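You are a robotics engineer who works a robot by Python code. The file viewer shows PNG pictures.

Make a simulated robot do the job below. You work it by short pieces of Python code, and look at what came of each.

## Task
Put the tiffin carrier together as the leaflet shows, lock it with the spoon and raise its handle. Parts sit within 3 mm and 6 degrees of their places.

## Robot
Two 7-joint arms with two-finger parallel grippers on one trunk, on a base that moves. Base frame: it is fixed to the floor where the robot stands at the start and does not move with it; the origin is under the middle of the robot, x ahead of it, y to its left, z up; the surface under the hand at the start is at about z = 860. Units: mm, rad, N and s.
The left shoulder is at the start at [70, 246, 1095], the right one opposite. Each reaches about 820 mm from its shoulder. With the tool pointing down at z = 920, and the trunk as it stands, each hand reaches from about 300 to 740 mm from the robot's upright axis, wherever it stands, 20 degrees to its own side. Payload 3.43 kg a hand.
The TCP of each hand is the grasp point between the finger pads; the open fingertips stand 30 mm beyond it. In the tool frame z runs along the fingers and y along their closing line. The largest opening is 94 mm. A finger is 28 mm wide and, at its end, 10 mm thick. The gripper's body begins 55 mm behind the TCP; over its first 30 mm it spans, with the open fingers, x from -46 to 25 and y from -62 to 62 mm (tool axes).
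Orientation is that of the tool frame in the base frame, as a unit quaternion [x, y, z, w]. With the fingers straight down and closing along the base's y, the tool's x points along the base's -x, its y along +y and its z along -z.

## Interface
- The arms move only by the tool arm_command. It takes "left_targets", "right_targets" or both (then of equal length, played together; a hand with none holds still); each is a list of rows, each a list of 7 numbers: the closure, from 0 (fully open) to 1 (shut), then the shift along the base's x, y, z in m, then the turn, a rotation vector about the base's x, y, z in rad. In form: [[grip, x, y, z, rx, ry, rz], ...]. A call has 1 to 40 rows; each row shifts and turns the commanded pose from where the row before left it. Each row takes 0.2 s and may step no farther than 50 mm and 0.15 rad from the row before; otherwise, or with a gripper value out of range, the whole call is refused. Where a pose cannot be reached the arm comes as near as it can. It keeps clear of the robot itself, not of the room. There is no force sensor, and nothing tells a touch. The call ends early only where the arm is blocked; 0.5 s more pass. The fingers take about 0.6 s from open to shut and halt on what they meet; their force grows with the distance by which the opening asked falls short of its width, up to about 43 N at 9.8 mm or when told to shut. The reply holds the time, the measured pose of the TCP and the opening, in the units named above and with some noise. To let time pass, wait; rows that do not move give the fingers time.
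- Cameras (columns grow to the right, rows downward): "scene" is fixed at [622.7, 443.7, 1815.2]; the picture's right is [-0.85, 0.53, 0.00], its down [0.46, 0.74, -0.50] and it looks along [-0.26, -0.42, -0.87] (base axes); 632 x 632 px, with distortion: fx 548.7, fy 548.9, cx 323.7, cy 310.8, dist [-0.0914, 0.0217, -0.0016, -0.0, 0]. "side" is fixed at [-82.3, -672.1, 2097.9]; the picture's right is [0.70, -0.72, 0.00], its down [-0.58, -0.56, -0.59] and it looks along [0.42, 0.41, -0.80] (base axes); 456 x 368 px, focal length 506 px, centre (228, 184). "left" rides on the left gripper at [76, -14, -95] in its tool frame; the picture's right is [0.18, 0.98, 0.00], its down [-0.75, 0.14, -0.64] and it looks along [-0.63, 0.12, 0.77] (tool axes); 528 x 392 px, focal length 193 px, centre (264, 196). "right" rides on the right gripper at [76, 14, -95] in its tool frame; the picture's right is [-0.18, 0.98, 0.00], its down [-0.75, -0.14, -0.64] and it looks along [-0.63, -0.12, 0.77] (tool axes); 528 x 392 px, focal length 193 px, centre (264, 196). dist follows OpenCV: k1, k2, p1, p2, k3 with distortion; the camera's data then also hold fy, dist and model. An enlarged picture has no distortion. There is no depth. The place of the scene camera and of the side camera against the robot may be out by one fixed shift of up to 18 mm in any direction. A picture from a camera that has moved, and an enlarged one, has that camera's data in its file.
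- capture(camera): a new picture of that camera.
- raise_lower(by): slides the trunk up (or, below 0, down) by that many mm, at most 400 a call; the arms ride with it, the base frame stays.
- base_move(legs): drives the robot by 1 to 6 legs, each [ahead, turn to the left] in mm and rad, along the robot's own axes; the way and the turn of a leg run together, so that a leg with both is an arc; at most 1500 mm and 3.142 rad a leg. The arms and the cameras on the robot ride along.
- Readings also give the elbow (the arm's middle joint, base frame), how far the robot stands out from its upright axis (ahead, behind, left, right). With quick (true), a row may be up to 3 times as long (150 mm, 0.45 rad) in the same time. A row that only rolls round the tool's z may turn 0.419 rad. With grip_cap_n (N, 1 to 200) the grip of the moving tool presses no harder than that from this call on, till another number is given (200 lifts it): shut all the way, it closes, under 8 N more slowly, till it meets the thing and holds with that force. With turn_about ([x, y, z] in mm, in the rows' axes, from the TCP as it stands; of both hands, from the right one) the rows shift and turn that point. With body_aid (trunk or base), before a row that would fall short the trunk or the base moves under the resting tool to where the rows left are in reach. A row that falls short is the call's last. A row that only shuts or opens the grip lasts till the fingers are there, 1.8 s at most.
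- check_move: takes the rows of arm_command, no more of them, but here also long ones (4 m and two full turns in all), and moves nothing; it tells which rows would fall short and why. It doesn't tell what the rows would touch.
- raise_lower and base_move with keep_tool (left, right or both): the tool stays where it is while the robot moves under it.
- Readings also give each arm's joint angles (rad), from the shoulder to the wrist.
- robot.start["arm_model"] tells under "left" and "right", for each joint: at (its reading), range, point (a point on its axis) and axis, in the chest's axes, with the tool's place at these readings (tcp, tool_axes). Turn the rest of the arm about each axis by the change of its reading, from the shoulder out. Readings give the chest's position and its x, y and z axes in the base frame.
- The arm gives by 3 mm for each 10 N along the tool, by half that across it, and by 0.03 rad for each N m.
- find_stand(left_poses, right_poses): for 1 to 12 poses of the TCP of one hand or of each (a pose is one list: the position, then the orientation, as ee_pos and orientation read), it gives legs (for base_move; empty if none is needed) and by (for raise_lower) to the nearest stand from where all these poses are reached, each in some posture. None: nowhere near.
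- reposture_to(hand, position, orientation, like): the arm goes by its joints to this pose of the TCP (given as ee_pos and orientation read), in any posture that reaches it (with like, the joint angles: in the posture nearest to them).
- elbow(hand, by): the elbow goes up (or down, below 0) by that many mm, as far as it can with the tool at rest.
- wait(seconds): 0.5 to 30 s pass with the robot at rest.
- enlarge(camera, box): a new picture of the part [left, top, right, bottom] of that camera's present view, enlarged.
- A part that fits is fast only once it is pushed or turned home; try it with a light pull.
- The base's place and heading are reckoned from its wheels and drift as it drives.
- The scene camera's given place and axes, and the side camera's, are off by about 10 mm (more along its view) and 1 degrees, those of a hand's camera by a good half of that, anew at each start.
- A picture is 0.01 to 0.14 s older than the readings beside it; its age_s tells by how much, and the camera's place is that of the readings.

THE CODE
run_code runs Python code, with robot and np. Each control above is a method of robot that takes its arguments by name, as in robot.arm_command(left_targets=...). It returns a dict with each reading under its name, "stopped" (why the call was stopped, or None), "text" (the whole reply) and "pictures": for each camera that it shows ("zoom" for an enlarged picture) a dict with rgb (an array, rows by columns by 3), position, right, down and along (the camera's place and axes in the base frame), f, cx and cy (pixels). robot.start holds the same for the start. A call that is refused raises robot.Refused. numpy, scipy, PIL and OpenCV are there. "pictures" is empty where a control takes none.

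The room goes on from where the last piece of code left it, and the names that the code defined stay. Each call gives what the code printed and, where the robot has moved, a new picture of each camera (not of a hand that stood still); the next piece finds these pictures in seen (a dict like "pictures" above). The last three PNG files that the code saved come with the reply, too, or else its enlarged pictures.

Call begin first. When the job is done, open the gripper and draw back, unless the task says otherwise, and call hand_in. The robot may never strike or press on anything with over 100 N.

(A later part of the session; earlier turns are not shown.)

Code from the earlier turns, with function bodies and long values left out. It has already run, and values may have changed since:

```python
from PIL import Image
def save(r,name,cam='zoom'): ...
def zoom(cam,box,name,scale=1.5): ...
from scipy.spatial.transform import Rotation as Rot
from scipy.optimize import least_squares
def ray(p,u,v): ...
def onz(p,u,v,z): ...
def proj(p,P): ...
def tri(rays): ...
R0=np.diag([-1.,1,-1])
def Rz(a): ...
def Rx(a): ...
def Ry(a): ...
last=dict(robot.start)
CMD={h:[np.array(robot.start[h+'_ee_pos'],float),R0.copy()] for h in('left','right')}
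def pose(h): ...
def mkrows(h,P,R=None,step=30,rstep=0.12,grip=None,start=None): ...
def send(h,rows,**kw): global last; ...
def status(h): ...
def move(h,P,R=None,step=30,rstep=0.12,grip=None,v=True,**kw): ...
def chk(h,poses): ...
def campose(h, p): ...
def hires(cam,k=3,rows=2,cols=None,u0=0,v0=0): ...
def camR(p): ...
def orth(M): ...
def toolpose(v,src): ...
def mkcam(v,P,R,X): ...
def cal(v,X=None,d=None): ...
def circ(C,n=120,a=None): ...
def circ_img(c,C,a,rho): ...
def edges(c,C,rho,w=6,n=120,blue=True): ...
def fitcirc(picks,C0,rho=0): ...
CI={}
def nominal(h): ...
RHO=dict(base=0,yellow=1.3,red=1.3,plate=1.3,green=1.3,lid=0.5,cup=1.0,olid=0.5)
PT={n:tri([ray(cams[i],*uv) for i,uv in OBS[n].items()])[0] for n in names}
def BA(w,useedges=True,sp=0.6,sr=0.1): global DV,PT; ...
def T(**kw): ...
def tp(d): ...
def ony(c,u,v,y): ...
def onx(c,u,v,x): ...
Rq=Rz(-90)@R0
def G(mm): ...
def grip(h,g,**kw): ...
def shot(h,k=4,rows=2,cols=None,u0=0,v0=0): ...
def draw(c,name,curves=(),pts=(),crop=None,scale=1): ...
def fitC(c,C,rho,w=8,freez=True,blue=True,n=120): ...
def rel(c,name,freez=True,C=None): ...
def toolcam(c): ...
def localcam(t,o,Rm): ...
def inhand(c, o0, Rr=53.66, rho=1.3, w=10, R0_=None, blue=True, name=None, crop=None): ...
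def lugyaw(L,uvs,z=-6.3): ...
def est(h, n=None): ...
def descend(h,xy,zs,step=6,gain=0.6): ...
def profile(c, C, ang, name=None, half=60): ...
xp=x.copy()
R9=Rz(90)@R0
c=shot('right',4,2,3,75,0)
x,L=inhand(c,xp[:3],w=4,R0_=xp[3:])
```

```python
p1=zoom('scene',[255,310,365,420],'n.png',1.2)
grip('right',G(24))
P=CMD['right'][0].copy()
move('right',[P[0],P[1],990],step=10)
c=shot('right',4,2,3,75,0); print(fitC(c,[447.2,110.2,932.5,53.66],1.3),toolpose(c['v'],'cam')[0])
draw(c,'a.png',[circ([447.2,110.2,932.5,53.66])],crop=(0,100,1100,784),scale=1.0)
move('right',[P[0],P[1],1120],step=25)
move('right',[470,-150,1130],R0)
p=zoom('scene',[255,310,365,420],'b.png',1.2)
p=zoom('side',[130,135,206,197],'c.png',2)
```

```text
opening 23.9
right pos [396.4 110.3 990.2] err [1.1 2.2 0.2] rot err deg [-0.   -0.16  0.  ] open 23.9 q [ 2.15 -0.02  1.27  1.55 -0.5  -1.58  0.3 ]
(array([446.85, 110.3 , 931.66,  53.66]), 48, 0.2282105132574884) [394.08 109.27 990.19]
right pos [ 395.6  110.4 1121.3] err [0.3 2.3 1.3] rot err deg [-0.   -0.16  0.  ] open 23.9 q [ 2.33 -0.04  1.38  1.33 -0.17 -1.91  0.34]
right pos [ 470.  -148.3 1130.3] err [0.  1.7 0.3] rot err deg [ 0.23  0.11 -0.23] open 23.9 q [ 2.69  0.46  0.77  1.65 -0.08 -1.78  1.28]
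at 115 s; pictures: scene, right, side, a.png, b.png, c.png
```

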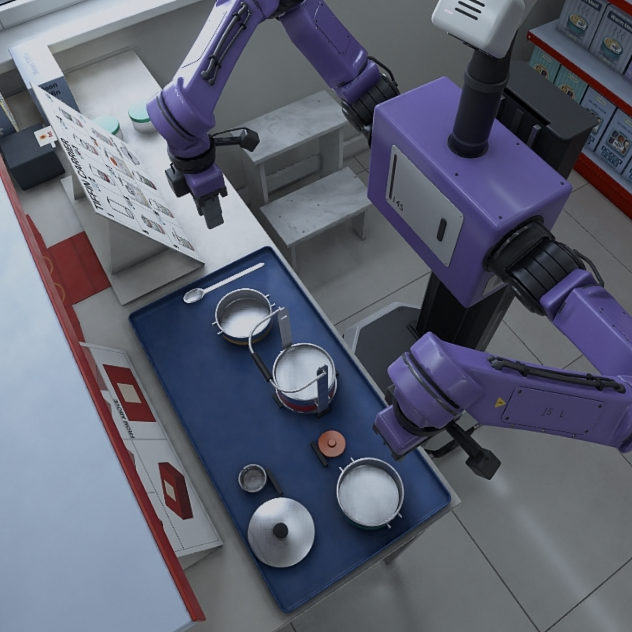

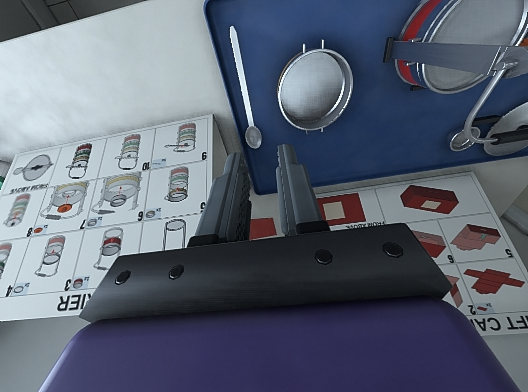

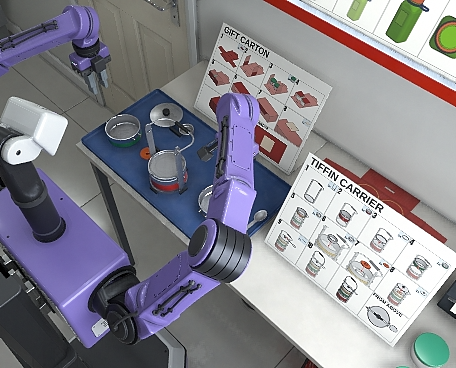

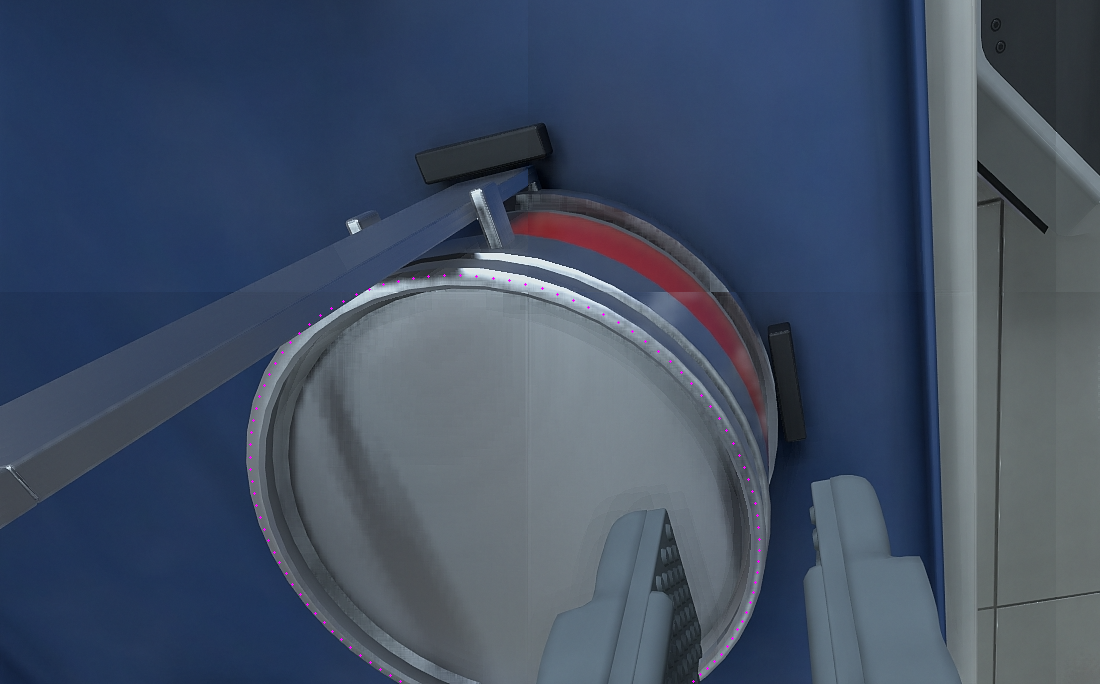

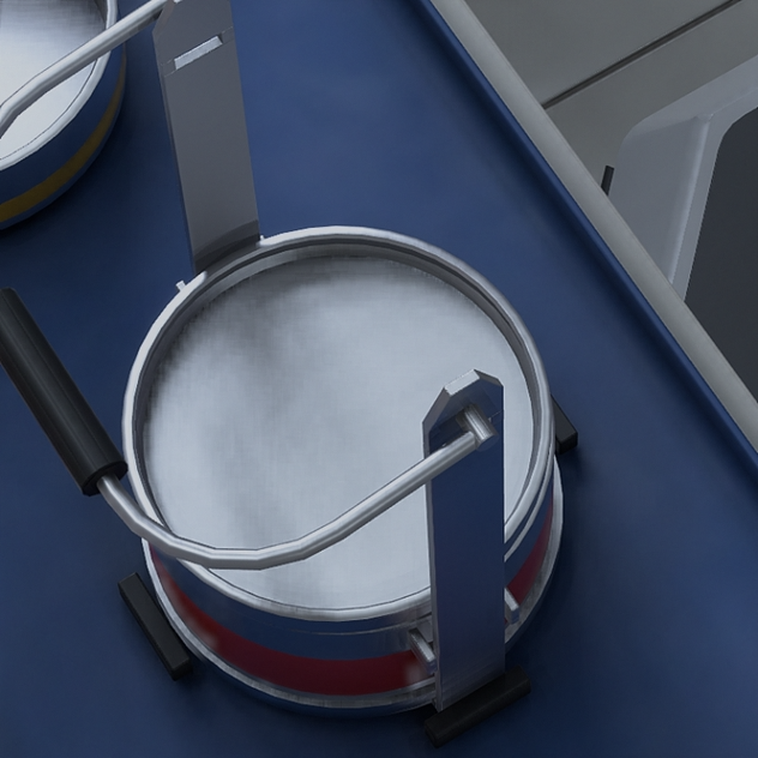

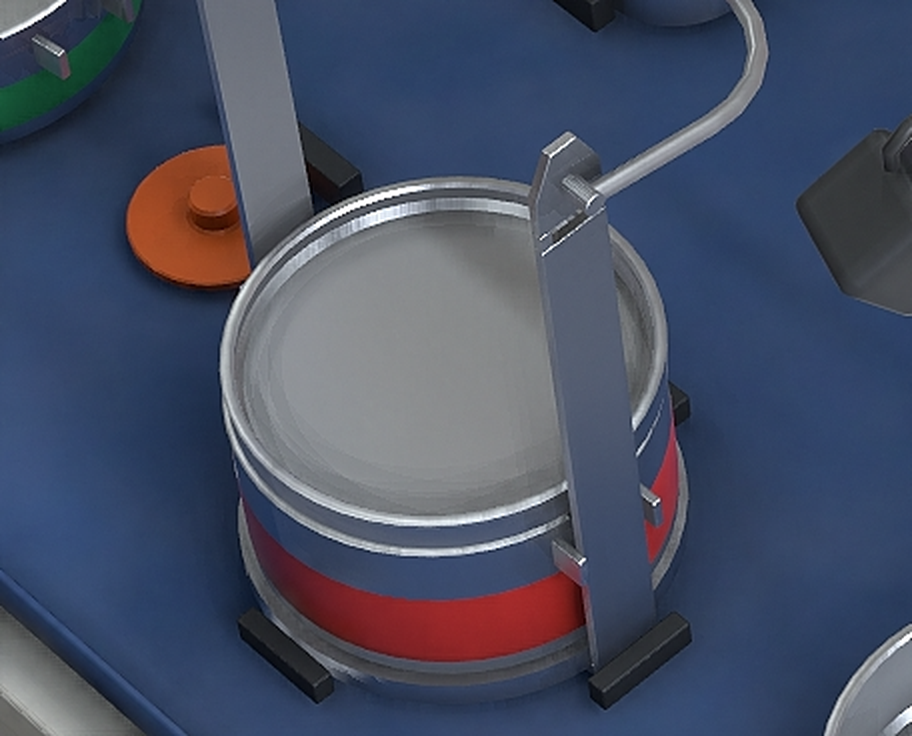

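```python
XF={}
def fcal(v,x=None):
    x=XF[v['cam']] if x is None else x
    c0=np.array([480,110,900.]); Rr=Rot.from_rotvec(x[3:]).as_matrix()
    return dict(position=Rr@(v['position']-c0)+c0+x[:3],right=Rr@v['right'],down=Rr@v['down'],along=Rr@v['along'],f=v['f'],cx=v['cx'],cy=v['cy'],rgb=v['rgb'])
sv=hires('scene',5,3,3,126,230); dv=hires('side',6,3,3,70,85)
Image.fromarray(sv['rgb']).save('sv.jpg',quality=92); Image.fromarray(dv['rgb']).save('dv.jpg',quality=92)
print(sv['tiles'],dv['tiles'])
Image.new('RGB',(8,8)).save('n.png')
```

```text
[(2698.8, 985.3, 404.0), (2722.9, 356.9, 404.4), (2708.0, -273.2, 404.2), (2650.2, 977.4, -218.8), (2687.8, 356.6, -221.5), (2657.3, -266.1, -219.4), (2539.9, 960.0, -806.5), (2596.4, 355.8, -823.2), (2549.7, -251.7, -809.2)] [(3033.2, 948.0, 595.0), (3033.2, 492.0, 595.0), (3033.2, 36.0, 595.0), (3000.6, 940.3, 225.5), (3000.6, 489.2, 225.5), (3000.6, 38.1, 225.5), (3033.2, 948.0, -143.0), (3033.2, 492.0, -143.0), (3033.2, 36.0, -143.0)]
at 115 s; pictures: n.png
```

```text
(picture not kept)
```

View /workdir/runs/start0/sv.jpg

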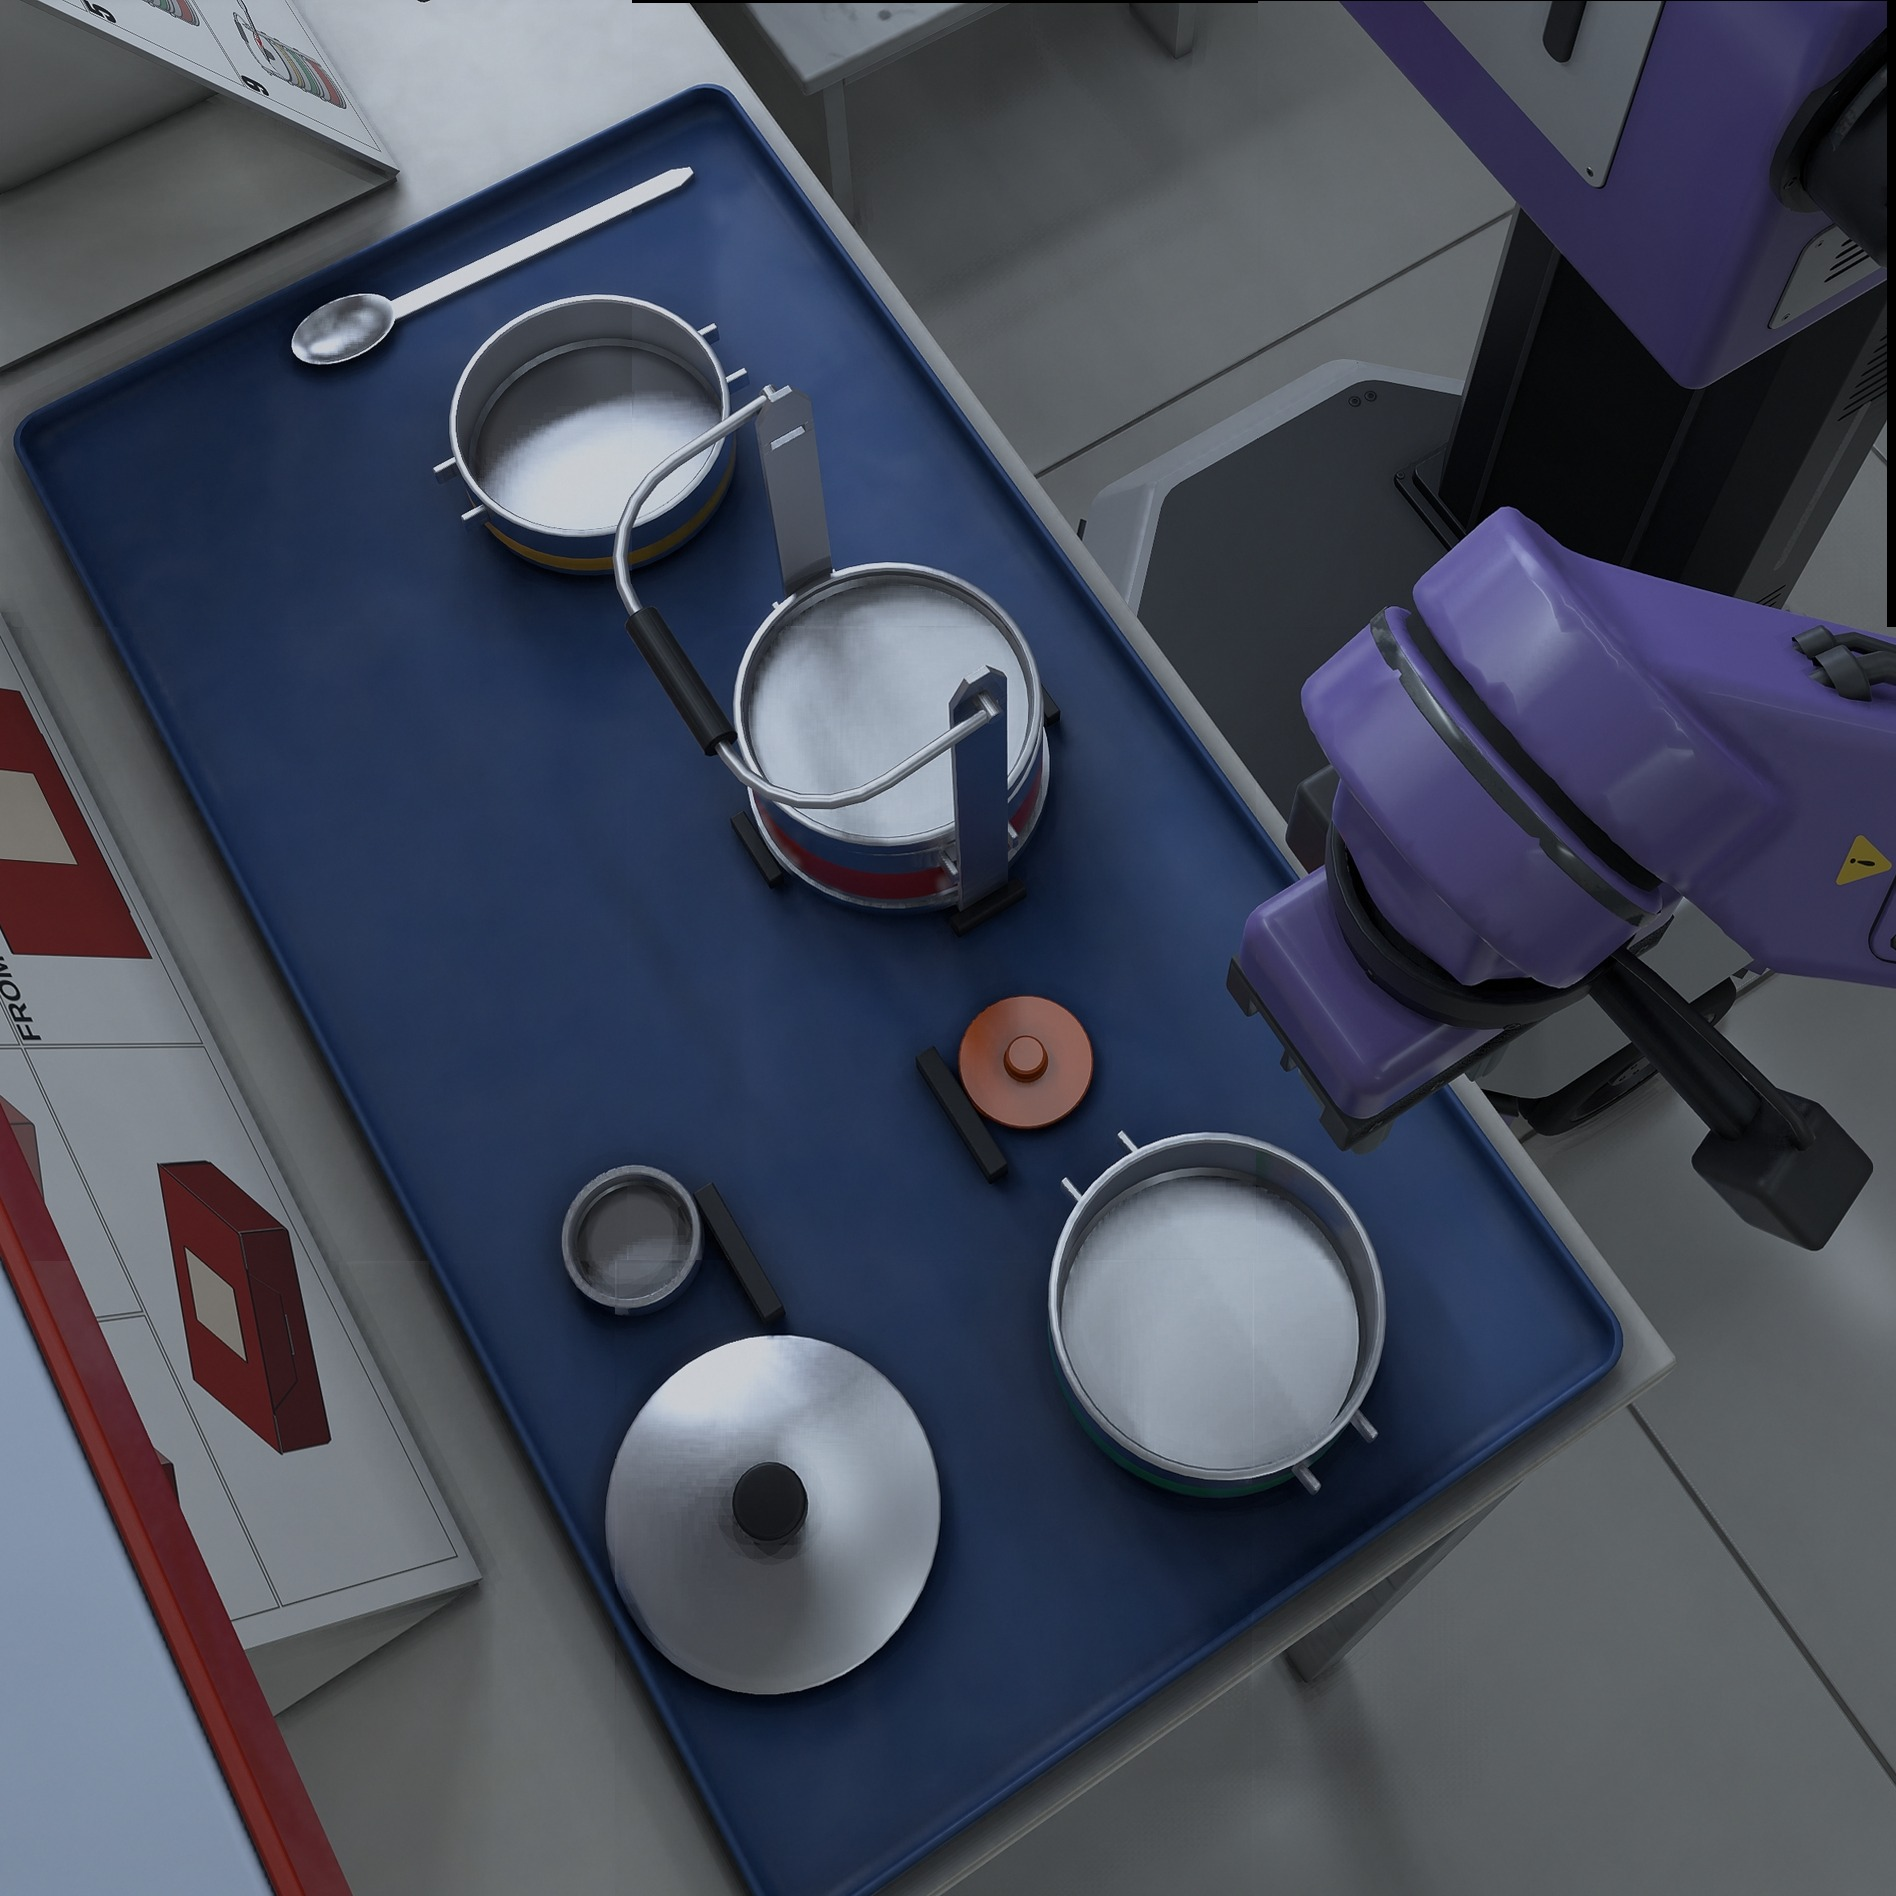

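View /workdir/runs/start0/dv.jpg

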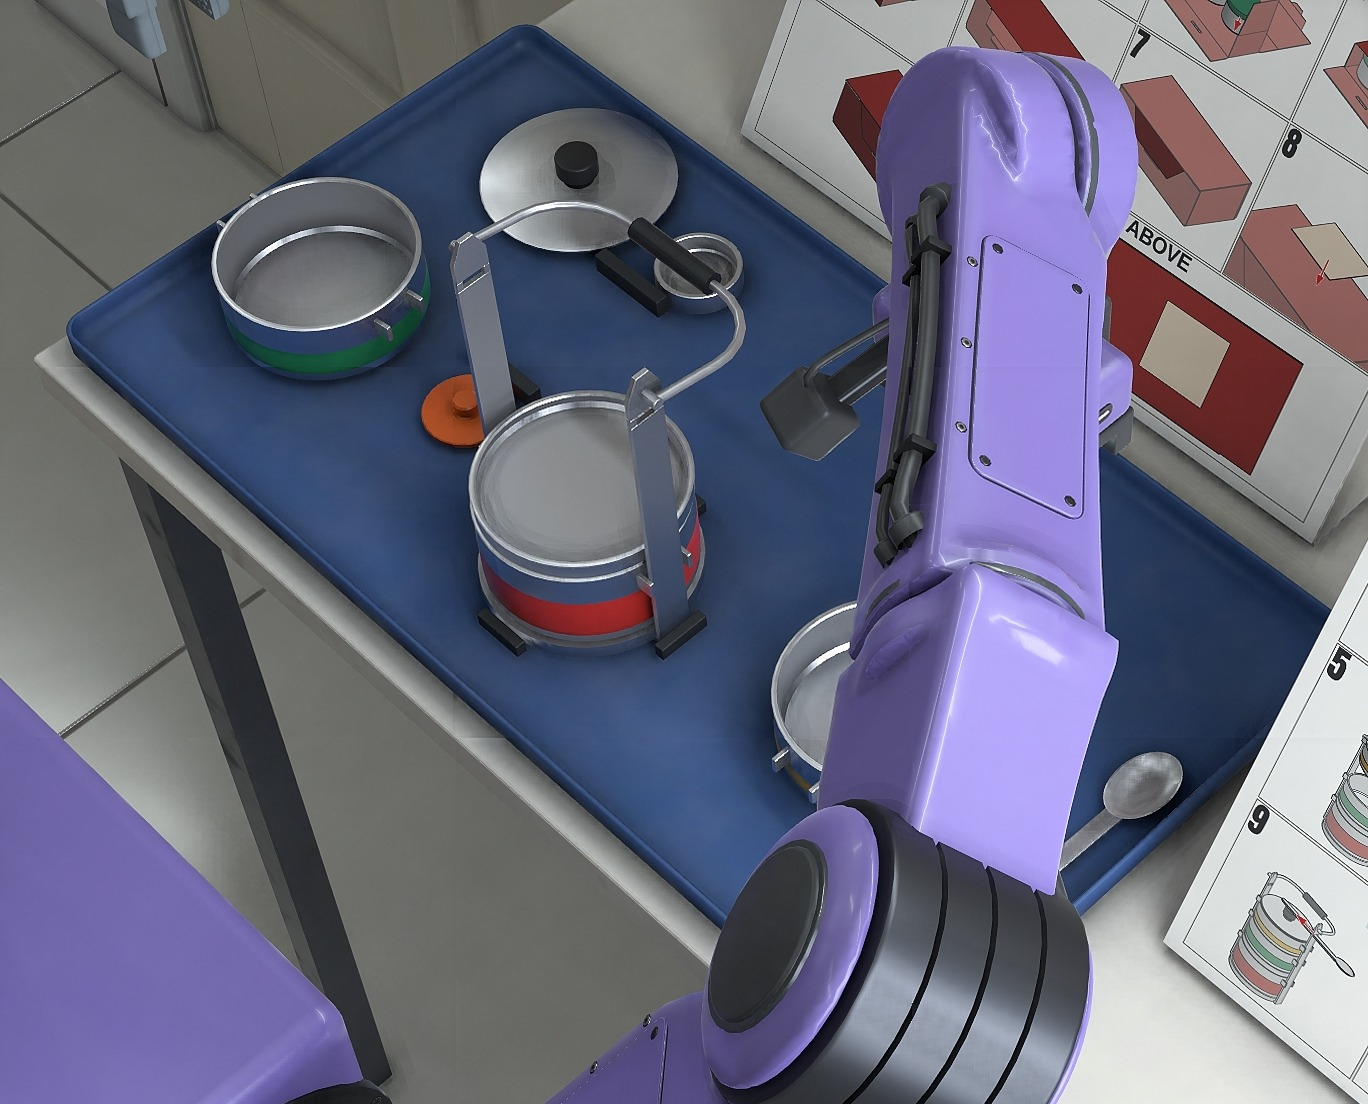

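```python
SO={'Ya':(716,326),'Yb':(745,371),'Yc':(434,471),'Yd':(462,519),'U1':(781,392),'U2':(977,674),'tip':(692,171),'Ga':(1120,1133),'Gb':(1064,1180),'Gc':(1372,1432),'Gd':(1315,1486),'oknob':(1025,1053),'lknob':(769,1499),'r2':(151,958),'b2':(76,863),'b1':(33,773)}
DO={'U1':(641,372),'U2':(464,237),'Ga':(389,328),'Gb':(421,298),'oknob':(464,396),'lknob':(575,155),'b1':(1206,409),'b4':(1229,345),'b3':(1169,303),'b2':(1141,366),'r1':(1252,474),'r4':(1302,361),'Yb':(774,760),'Ya':(810,791)}
for v,O,cs in((sv,SO,['yellow','green','lid','cup']),(dv,DO,['green','lid','yellow'])):
    f1=lambda x: np.concatenate([proj(fcal(v,x),PT[n])[0]-uv for n,uv in O.items()])
    s=least_squares(f1,np.zeros(6),x_scale='jac',loss='soft_l1'); x=s.x
    E={n:edges(fcal(v,x),CI[n],RHO[n],w=5) for n in cs}
    def f2(x):
        r=[f1(x)]; cc=fcal(v,x)
        for n,e in E.items():
            if len(e): u,nn=circ_img(cc,CI[n],e[:,0],RHO[n]); r.append(((e[:,1:]-u)*nn).sum(1)*0.4)
        return np.concatenate(r)
    s=least_squares(f2,x,x_scale='jac',loss='soft_l1'); XF[v['cam']]=s.x; print(v['cam'],s.x[:3],np.degrees(s.x[3:]),f1(s.x).round(1))
def fshot(cam,box):
    p=robot.enlarge(camera=cam,box=[int(b) for b in box])['pictures']['zoom']; p['cam']=cam; return fcal(p)
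def fit2(cs,C,rho,w=6,tilt=False):
    x=np.r_[C[:3],0,0]; C0=np.array([0,0,0,C[3]])
    mk=lambda c,x: localcam(c,x[:3],Rot.from_rotvec([x[3],x[4],0] if tilt else [0,0,0]).as_matrix())
    for ww in (w,3):
        E=[edges(mk(c,x),C0,rho,w=ww,n=180) for c in cs]
        def f(x):
            r=[x[3:]*0.01]
            for c,e in zip(cs,E):
                if len(e): u,nn=circ_img(mk(c,x),C0,e[:,0],rho); r.append(((e[:,1:]-u)*nn).sum(1))
            return np.concatenate(r)
        s=least_squares(f,x,loss='soft_l1',f_scale=0.5,x_scale=[1,1,1,.02,.02]); x=s.x
    print('centre',x[:3],'tilt',np.degrees(x[3:]),[len(e) for e in E],round(float(np.median(np.abs(s.fun))),2)); return x
x=fit2([fcal(sv),fcal(dv)],[447.5,110,932,53.66],1.3); x=fit2([fcal(sv),fcal(dv)],[447.5,110,932,53.66],1.3,tilt=True)
```

```text
scene [ 0.95 11.41  4.64] [-0.74  0.01 -0.2 ] [-1.3 -0.7  0.3 -0.8  0.3 -0.   0.4 -0.3  1.4  0.8 -0.3  2.  -0.3  0.1 -1.2 -1.7 -1.  -1.5  2.4  1.2  4.4  2.5  1.1  2.7  0.3  1.3  0.4 -0.5  0.6  0.6 -0.5
  0.5]
side [ -4.81  11.43 -12.54] [ 0.07  0.16 -0.02] [-1.   2.9  1.5 -1.   0.8  3.3  1.3  3.9  0.8  4.   1.1  4.  -5.1 -0.8  2.4 -1.2 -0.  -1.  -0.8 -1.  -0.6  2.2  2.6  3.1 -0.4 -0.9  0.6 -0.9]
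centre [448.77 110.38 931.73] tilt [0. 0.] [122, 84] 0.29
centre [448.55 110.41 931.53] tilt [-0.43 -1.13] [124, 86] 0.3
at 115 s; pictures: none, as the robot has not moved
```

```python
Rg=Rz(-83.1)@R0
r=chk('left',[([411,333,1050],Rg),([411,333,919],Rg)])
move('left',[411,332.5,1050],Rg,grip=G(28))
move('left',[411,332.5,955],Rg,step=20); print(last['left_elbow'])
c=shot('left',3,2); t=rel(c,'green'); x,L=inhand(c,[0,53,47],name='a.png',crop=(600,0,1400,784))
```

```text
every row is in reach
left pos [ 412.7  333.8 1049.7] err [ 1.7  1.3 -0.3] rot err deg [ 0.    0.   -0.25] open 27.7 q [ 2.54  1.3   0.94  2.03 -0.45 -2.19 -0.  ]
left pos [412.4 334.5 955.1] err [1.4 2.  0.1] rot err deg [-0.09  0.08 -0.33] open 27.7 q [ 2.38  1.38  0.87  2.13 -0.79 -1.92 -0.14]
[135.6, 527.1, 1137.4]
green fit [464.17 341.19 907.88  53.53] 85 0.32 camP [412.79 335.59 953.7 ] => tool in model frame [412.29 334.99 953.08]  minus cmd [ 1.29  2.49 -1.92]
in hand: centre [-0.6 51.7 45.7] tilt deg (tool x,y) [0.4  0.16] 126 0.21
at 118 s; pictures: scene, left, side, a.png
```

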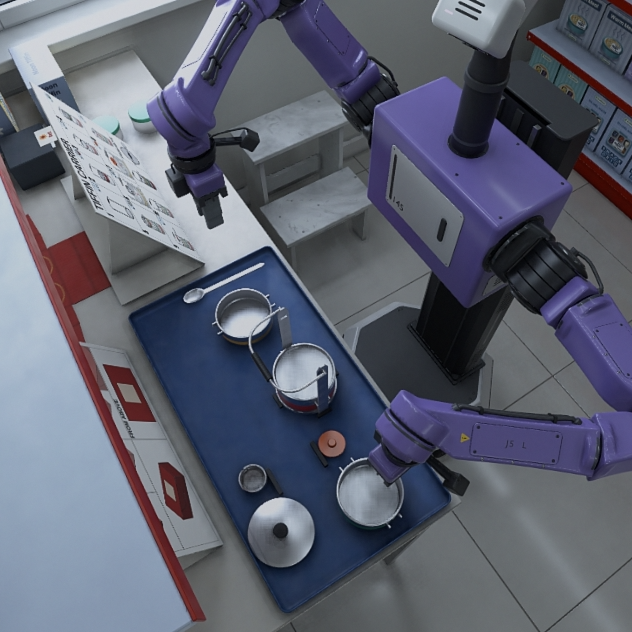

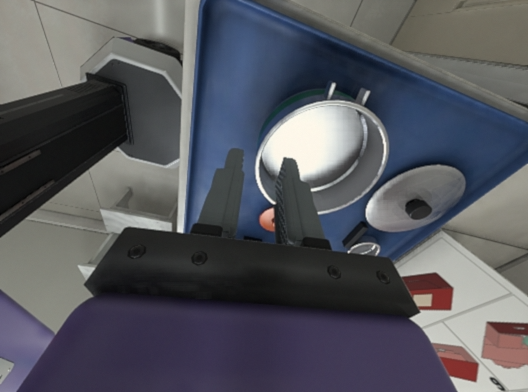

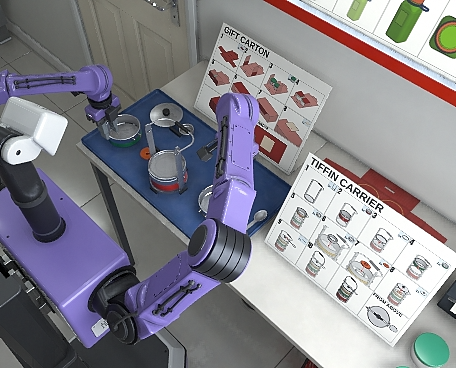

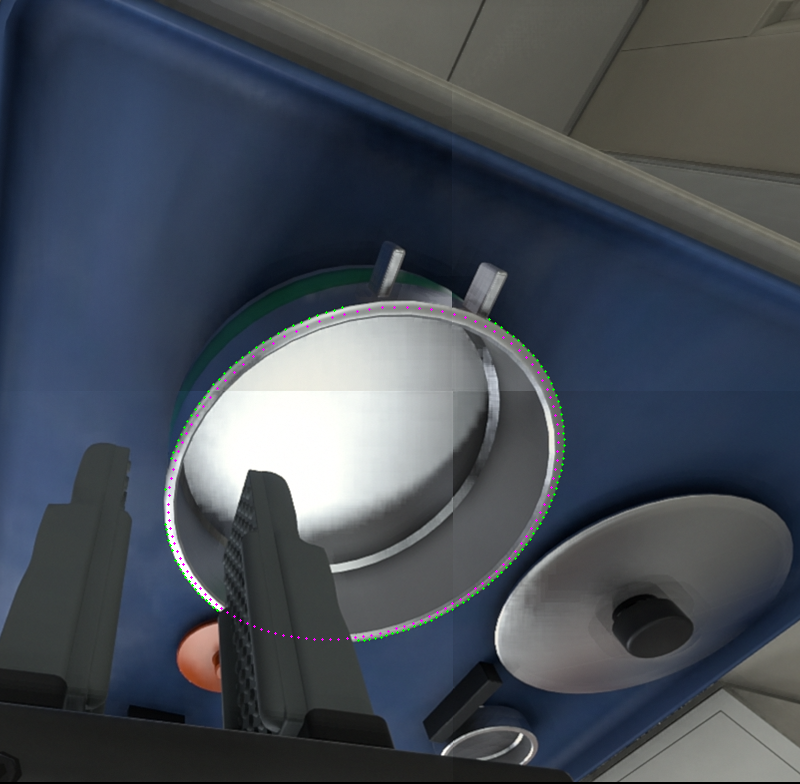

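```python
lugyaw(L,[(1001,248),(1103,271)])
def tomove(h,x,want): 
    P,R=CMD[h]; return P+R@(np.array(x[:3])-np.array(want))
move('left',tomove('left',x,[-0.57,53.0,11.85]),step=10)
c=shot('left',3,2); x,L=inhand(c,[0,53,12])
if np.abs(x[:3]-[-0.57,53,11.85]).max()>0.9:
    move('left',tomove('left',x,[-0.57,53.0,11.85])); c=shot('left',3,2); x,L=inhand(c,[0,53,12])
grip('left',1.0)
move('left',CMD['left'][0]+[0,0,20],step=6)
c=shot('left',3,2); x,L=inhand(c,[0,53,12],name='a.png',crop=(600,0,1400,784)); xg=x.copy()
```

```text
lugs [array([-63.06, -12.45,  -6.3 ]), array([-63.04,  12.35,  -6.3 ])] mid angle -179.9515174652866 radius 63.050494691462255
left pos [411.  335.3 922.2] err [1.29 2.98 1.05] rot err deg [ 0.    0.   -0.25] open 27.7 q [ 2.25  1.4   0.9   2.14 -0.9  -1.83 -0.17]
in hand: centre [-0.72 52.21 12.49] tilt deg (tool x,y) [0.44 0.2 ] 102 0.23
opening 4.5
left pos [410.8 334.9 939.5] err [ 1.09  2.58 -1.65] rot err deg [-0.09  0.08 -0.25] open 4.4 q [ 2.29  1.41  0.92  2.14 -0.84 -1.9  -0.14]
in hand: centre [-0.46 53.04 12.48] tilt deg (tool x,y) [0.34 0.24] 72 0.21
at 121 s; pictures: scene, left, side, a.png
```

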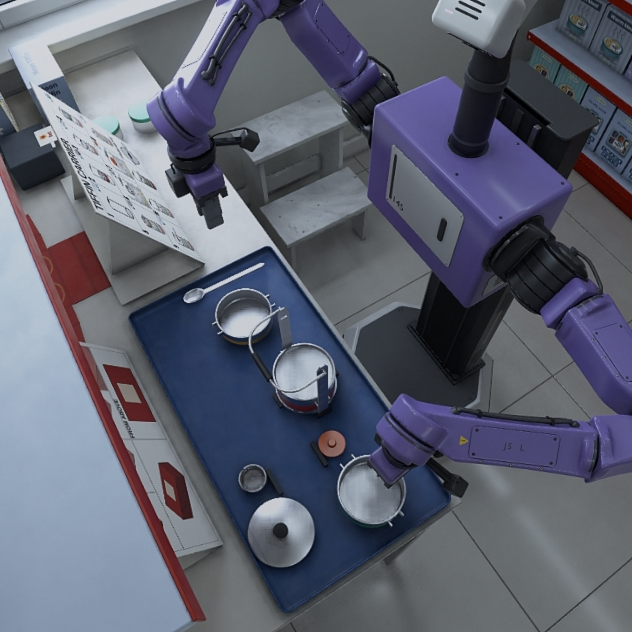

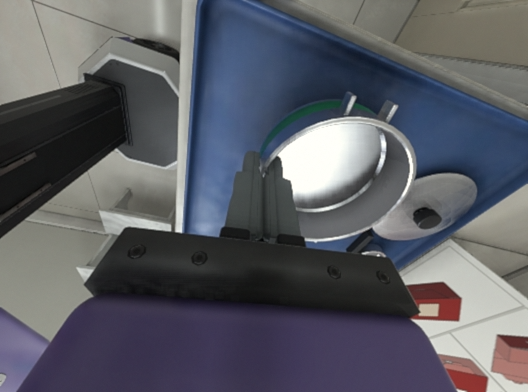

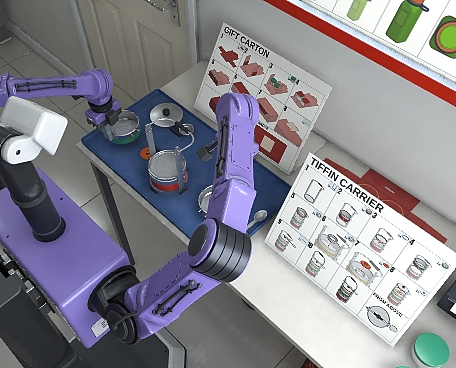

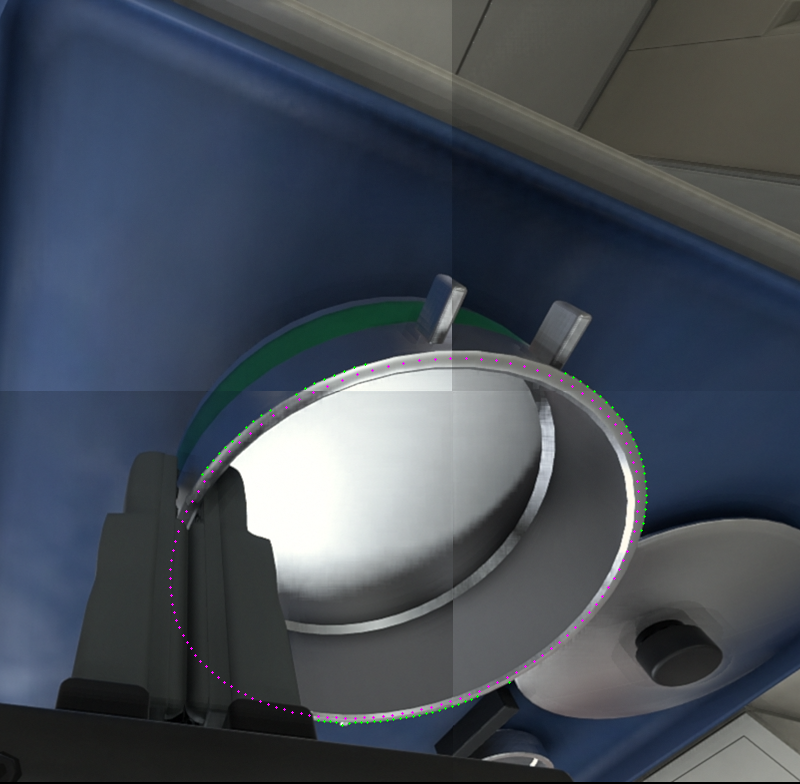

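```python
lugyaw(L,[(1061,287),(1186,315)])
move('left',[405,320,1145],Rq,step=25)
move('left',[393.2,108.2,1145],Rq,step=25)
descend('left',(393.9,110.3),[1130,1122],step=8)
c=shot('left',3,2); rel(c,'cup',False)
draw(c,'a.png',[circ(CI['base'])],[PT['U2']],crop=(700,50,1400,550),scale=1.2)
print(est('left'))
```

```text
lugs [array([-62.85, -12.16,  -6.3 ]), array([-62.75,  12.79,  -6.3 ])] mid angle 179.7150396143126 radius 62.800694238983546
left pos [ 405.2  321.9 1145.2] err [0.2 1.9 0.2] rot err deg [0.   0.   0.08] open 4.4 q [ 2.68  1.15  1.    1.87 -0.1  -2.43  0.04]
left pos [ 395.1  112.2 1145.2] err [1.9 4.  0.2] rot err deg [-0.16 -0.    0.08] open 4.4 q [ 2.54  0.63  1.19  1.85 -0.12 -1.99  0.17]
1130 est [ 394.4   109.36 1129.07] cmd [ 392.3   107.33 1130.  ]
1122 est [ 393.55  110.79 1121.39] cmd [ 392.    107.89 1122.  ]
cup fit [615.89 211.29 876.31  22.94] 101 0.25 camP [ 393.7   110.89 1121.98] => tool in model frame [ 392.81  111.24 1121.98]  minus cmd [ 0.82  3.35 -0.02]
[ 393.55  110.79 1121.39]
at 127 s; pictures: scene, left, side, a.png
```

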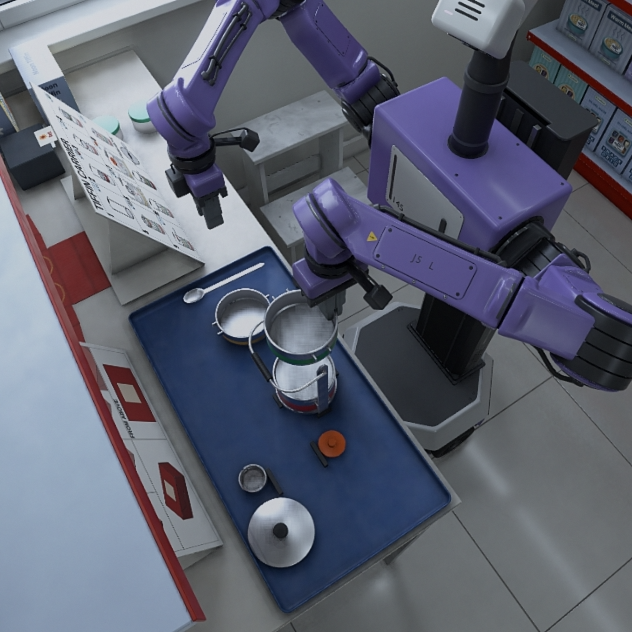

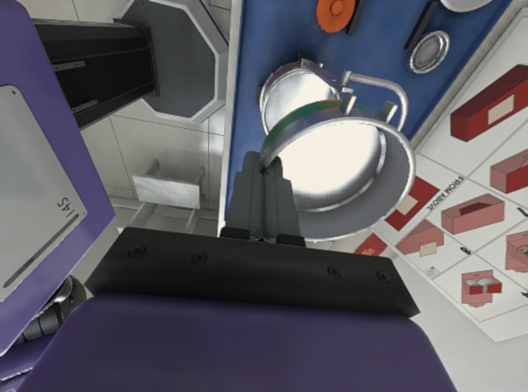

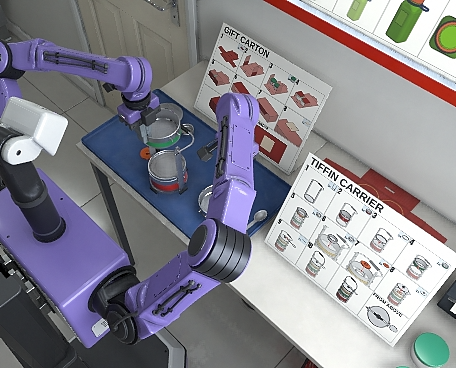

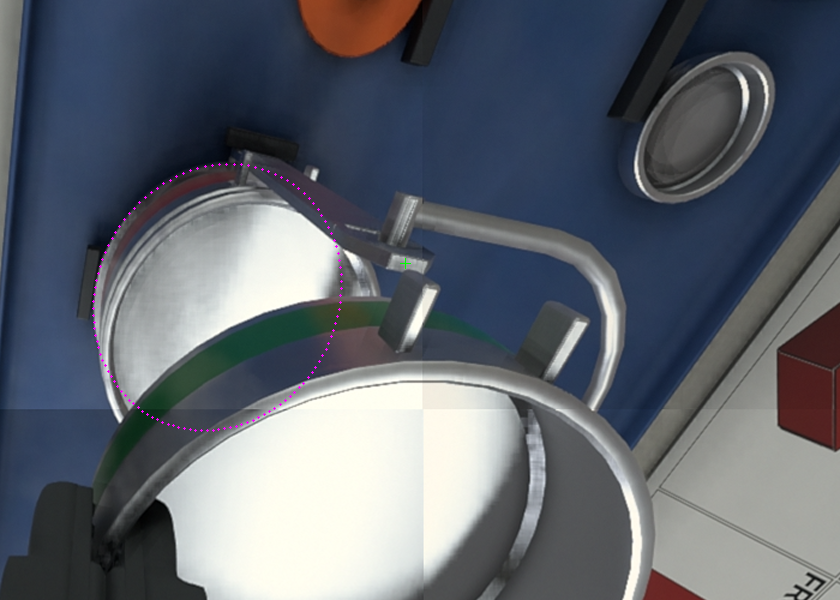

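```python
descend('left',(394.0,110.3),[1105,1091],step=6,gain=0.5)
descend('left',(394.0,110.3),[1076,1058],step=4,gain=0.5)
c=shot('left',3,2)
draw(c,'a.png',[],[PT['U2']],crop=(700,50,1400,550),scale=1.0)
p=zoom('scene',[245,295,355,405],'b.png',1.2)
p=zoom('side',[130,110,206,172],'c.png',1.6)
```

```text
1105 est [ 393.96  109.73 1104.58] cmd [ 392.22  107.64 1105.  ]
1091 est [ 394.31  109.78 1089.86] cmd [ 392.24  107.93 1091.  ]
1076 est [ 393.56  111.6  1074.8 ] cmd [ 392.09  108.19 1076.  ]
1058 est [ 393.38  109.55 1056.45] cmd [ 392.31  107.54 1058.  ]
at 132 s; pictures: scene, left, side, a.png, b.png, c.png
```

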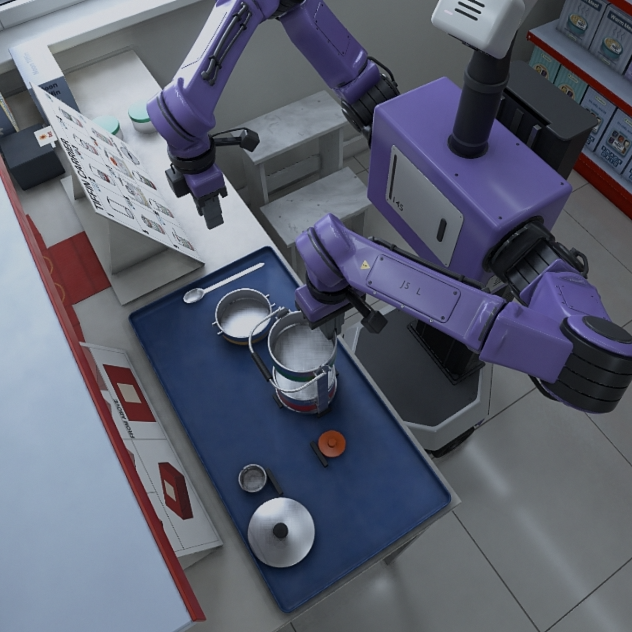

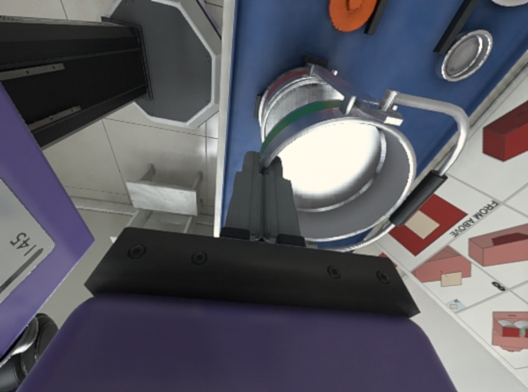

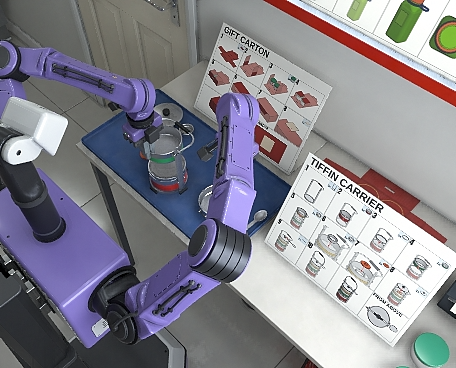

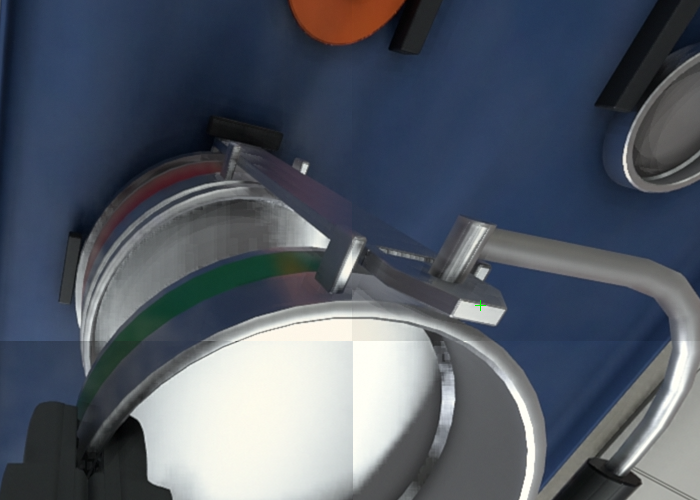

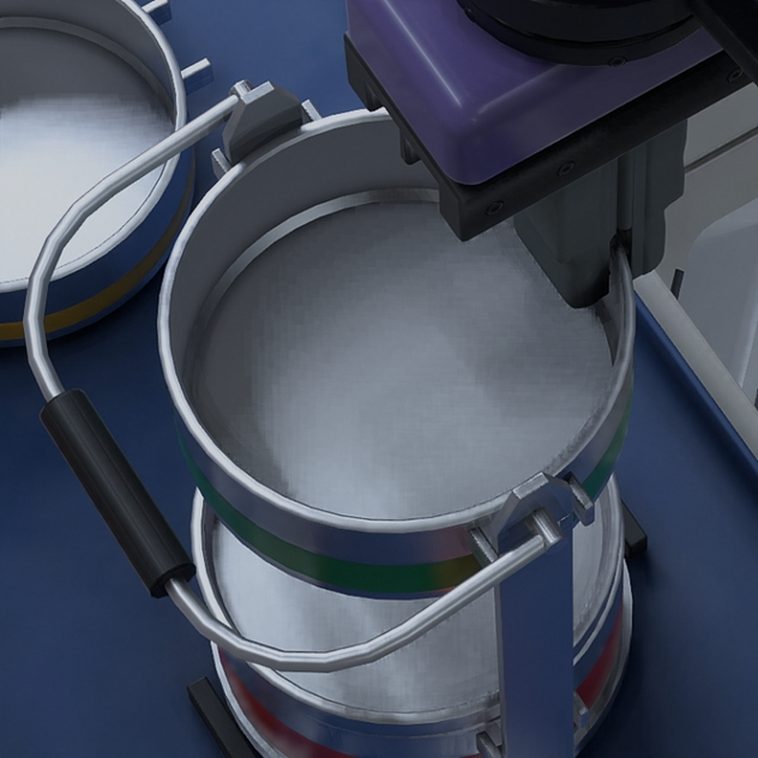

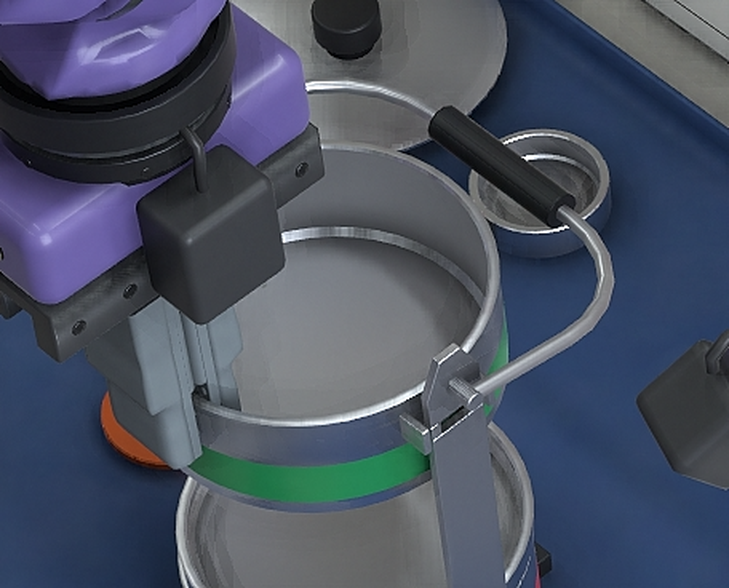

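```python
descend('left',(394.4,110.6),[1030,1005,995],step=6,gain=0.5)
descend('left',(394.6,110.6),[991,988,986,984.5],step=3,gain=0.4)
x=fit2([fshot('scene',[250,315,360,425]),fshot('side',[130,125,206,187])],[447.5,110,972.7,53.66],1.3)
p=zoom('scene',[250,310,360,420],'b.png',1.2)
p=zoom('side',[130,125,206,187],'c.png',1.6)
```

```text
1030 est [ 394.05  110.41 1028.77] cmd [ 392.82  108.06 1030.  ]
1005 est [ 393.45  110.62 1004.62] cmd [ 392.99  108.16 1005.  ]
995 est [394.57 110.68 994.45] cmd [393.47 108.15 995.  ]
991 est [394.16 109.59 990.03] cmd [393.48 108.12 991.  ]
988 est [394.11 111.66 986.62] cmd [393.66 108.52 988.  ]
986 est [395.11 109.17 985.15] cmd [393.85 108.1  986.  ]
984.5 est [394.61 110.1  985.02] cmd [393.65 108.67 984.5 ]
centre [446.96 110.32 973.13] tilt [-0. -0.] [91, 66] 0.26
at 138 s; pictures: scene, left, side, b.png, c.png
```

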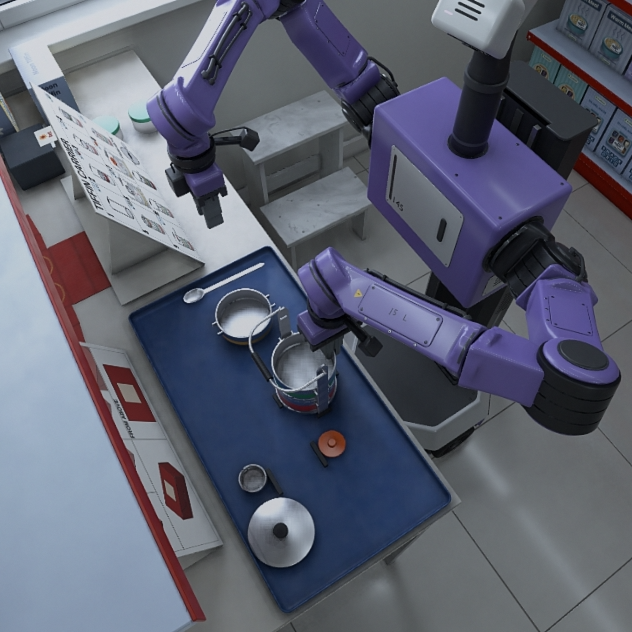

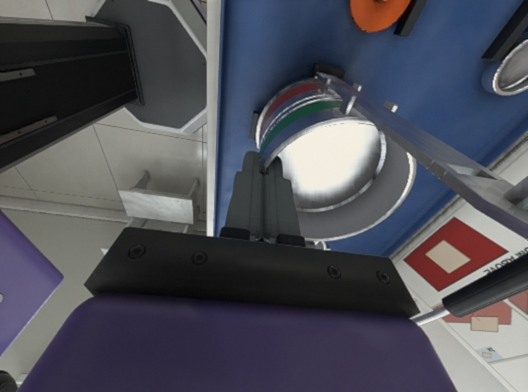

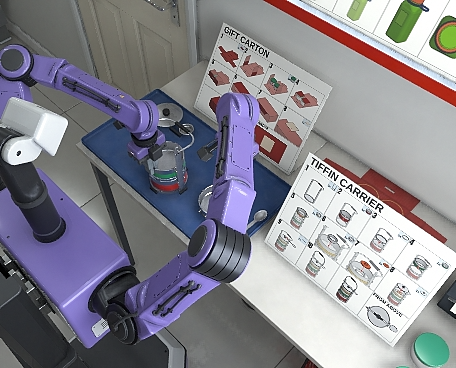

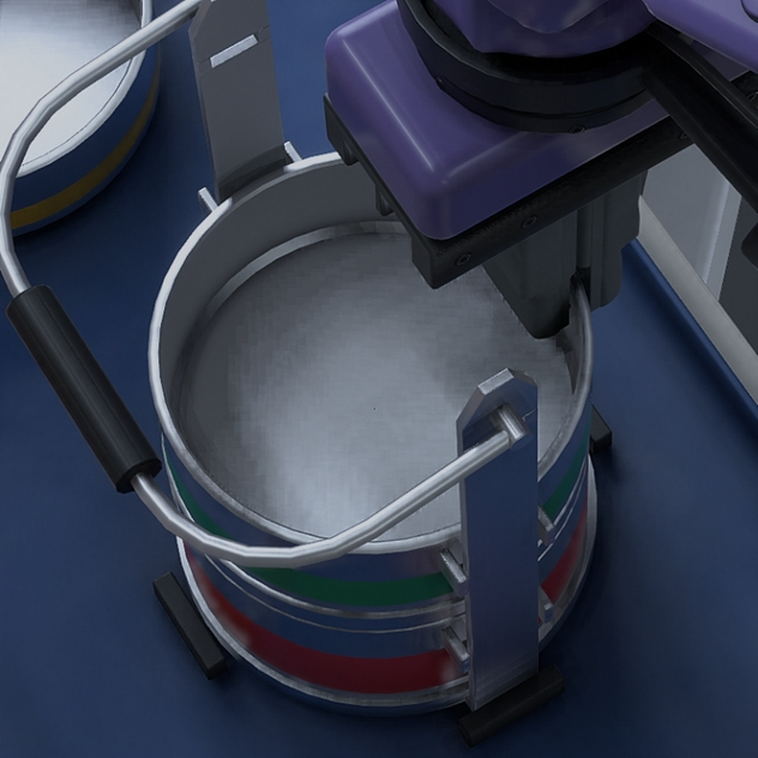

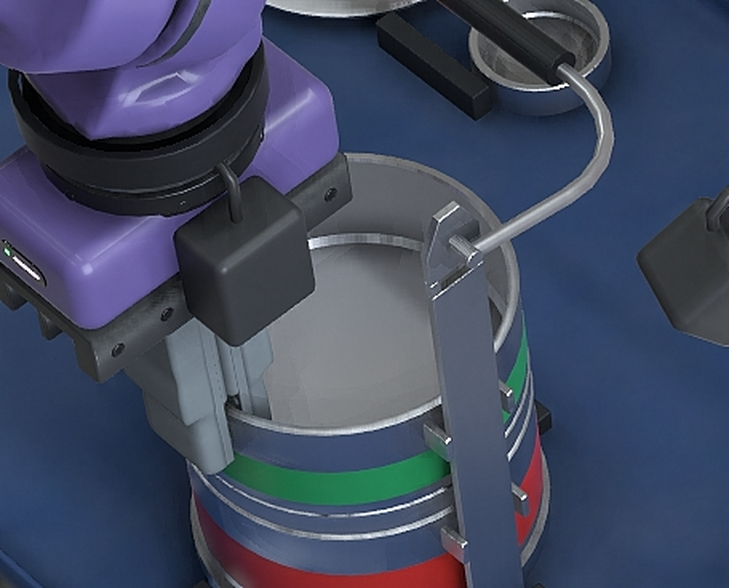

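```python
grip('left',G(24))
P=CMD['left'][0].copy()
move('left',[P[0],P[1],1025],step=10,v=False); move('left',[P[0],P[1],1120],step=25,v=False)
move('left',[440,330,1130],Rq)
xgr=fit2([fshot('scene',[250,315,360,425]),fshot('side',[130,125,206,187])],[447.5,110,972.7,53.66],1.3,tilt=True)
Ryl=Rz(179.5)@R0
r=chk('right',[([477,-124,1100],R9),([477,-124,1100],Ryl),([477,-124,912],Ryl)])
move('right',[477,-124,1100],R9,grip=G(28)); move('right',[477,-124,1080],Ryl)
move('right',[477.2,-124,948],Ryl,step=20); print(last['right_elbow'])
c=shot('right',4,2,3,70,0); t=rel(c,'yellow'); x,L=inhand(c,[0,-53,47],name='a.png')
```

```text
opening 24.6
left pos [ 439.2  332.5 1131.7] err [-0.8  2.5  1.7] rot err deg [-0.24 -0.24  0.08] open 24.6 q [ 2.58  1.11  1.01  1.78 -0.23 -2.34 -0.09]
centre [447.02 110.31 972.75] tilt [-0.08  0.05] [140, 101] 0.26
every row is in reach
right pos [ 477.3 -120.7 1100.9] err [0.3 3.3 0.9] rot err deg [-0.4   0.08  0.24] open 28.3 q [ 2.31  0.58  1.21  1.65 -0.31 -1.98  0.04]
right pos [ 477.1 -121.5 1082.1] err [0.1 2.5 2.1] rot err deg [-0.12 -0.11 -0.07] open 28.3 q [ 1.96  0.64  1.6   1.69 -0.43 -2.24 -1.24]
right pos [ 476.6 -120.4  949.8] err [-0.6  3.6  1.8] rot err deg [-0.12 -0.11 -0.07] open 28.3 q [ 1.67  0.7   1.6   1.84 -0.81 -2.01 -1.33]
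[307.9, -412.9, 1116.8]
yellow fit [479.53 -68.54 900.3   53.61] 71 0.35 camP [ 477.18 -119.69  948.23] => tool in model frame [ 475.34 -120.75  948.92]  minus cmd [-1.86  3.25  0.92]
in hand: centre [  1.55 -51.22  47.89] tilt deg (tool x,y) [-0.13  0.26] 106 0.23
at 152 s; pictures: scene, right, left, side, a.png
```

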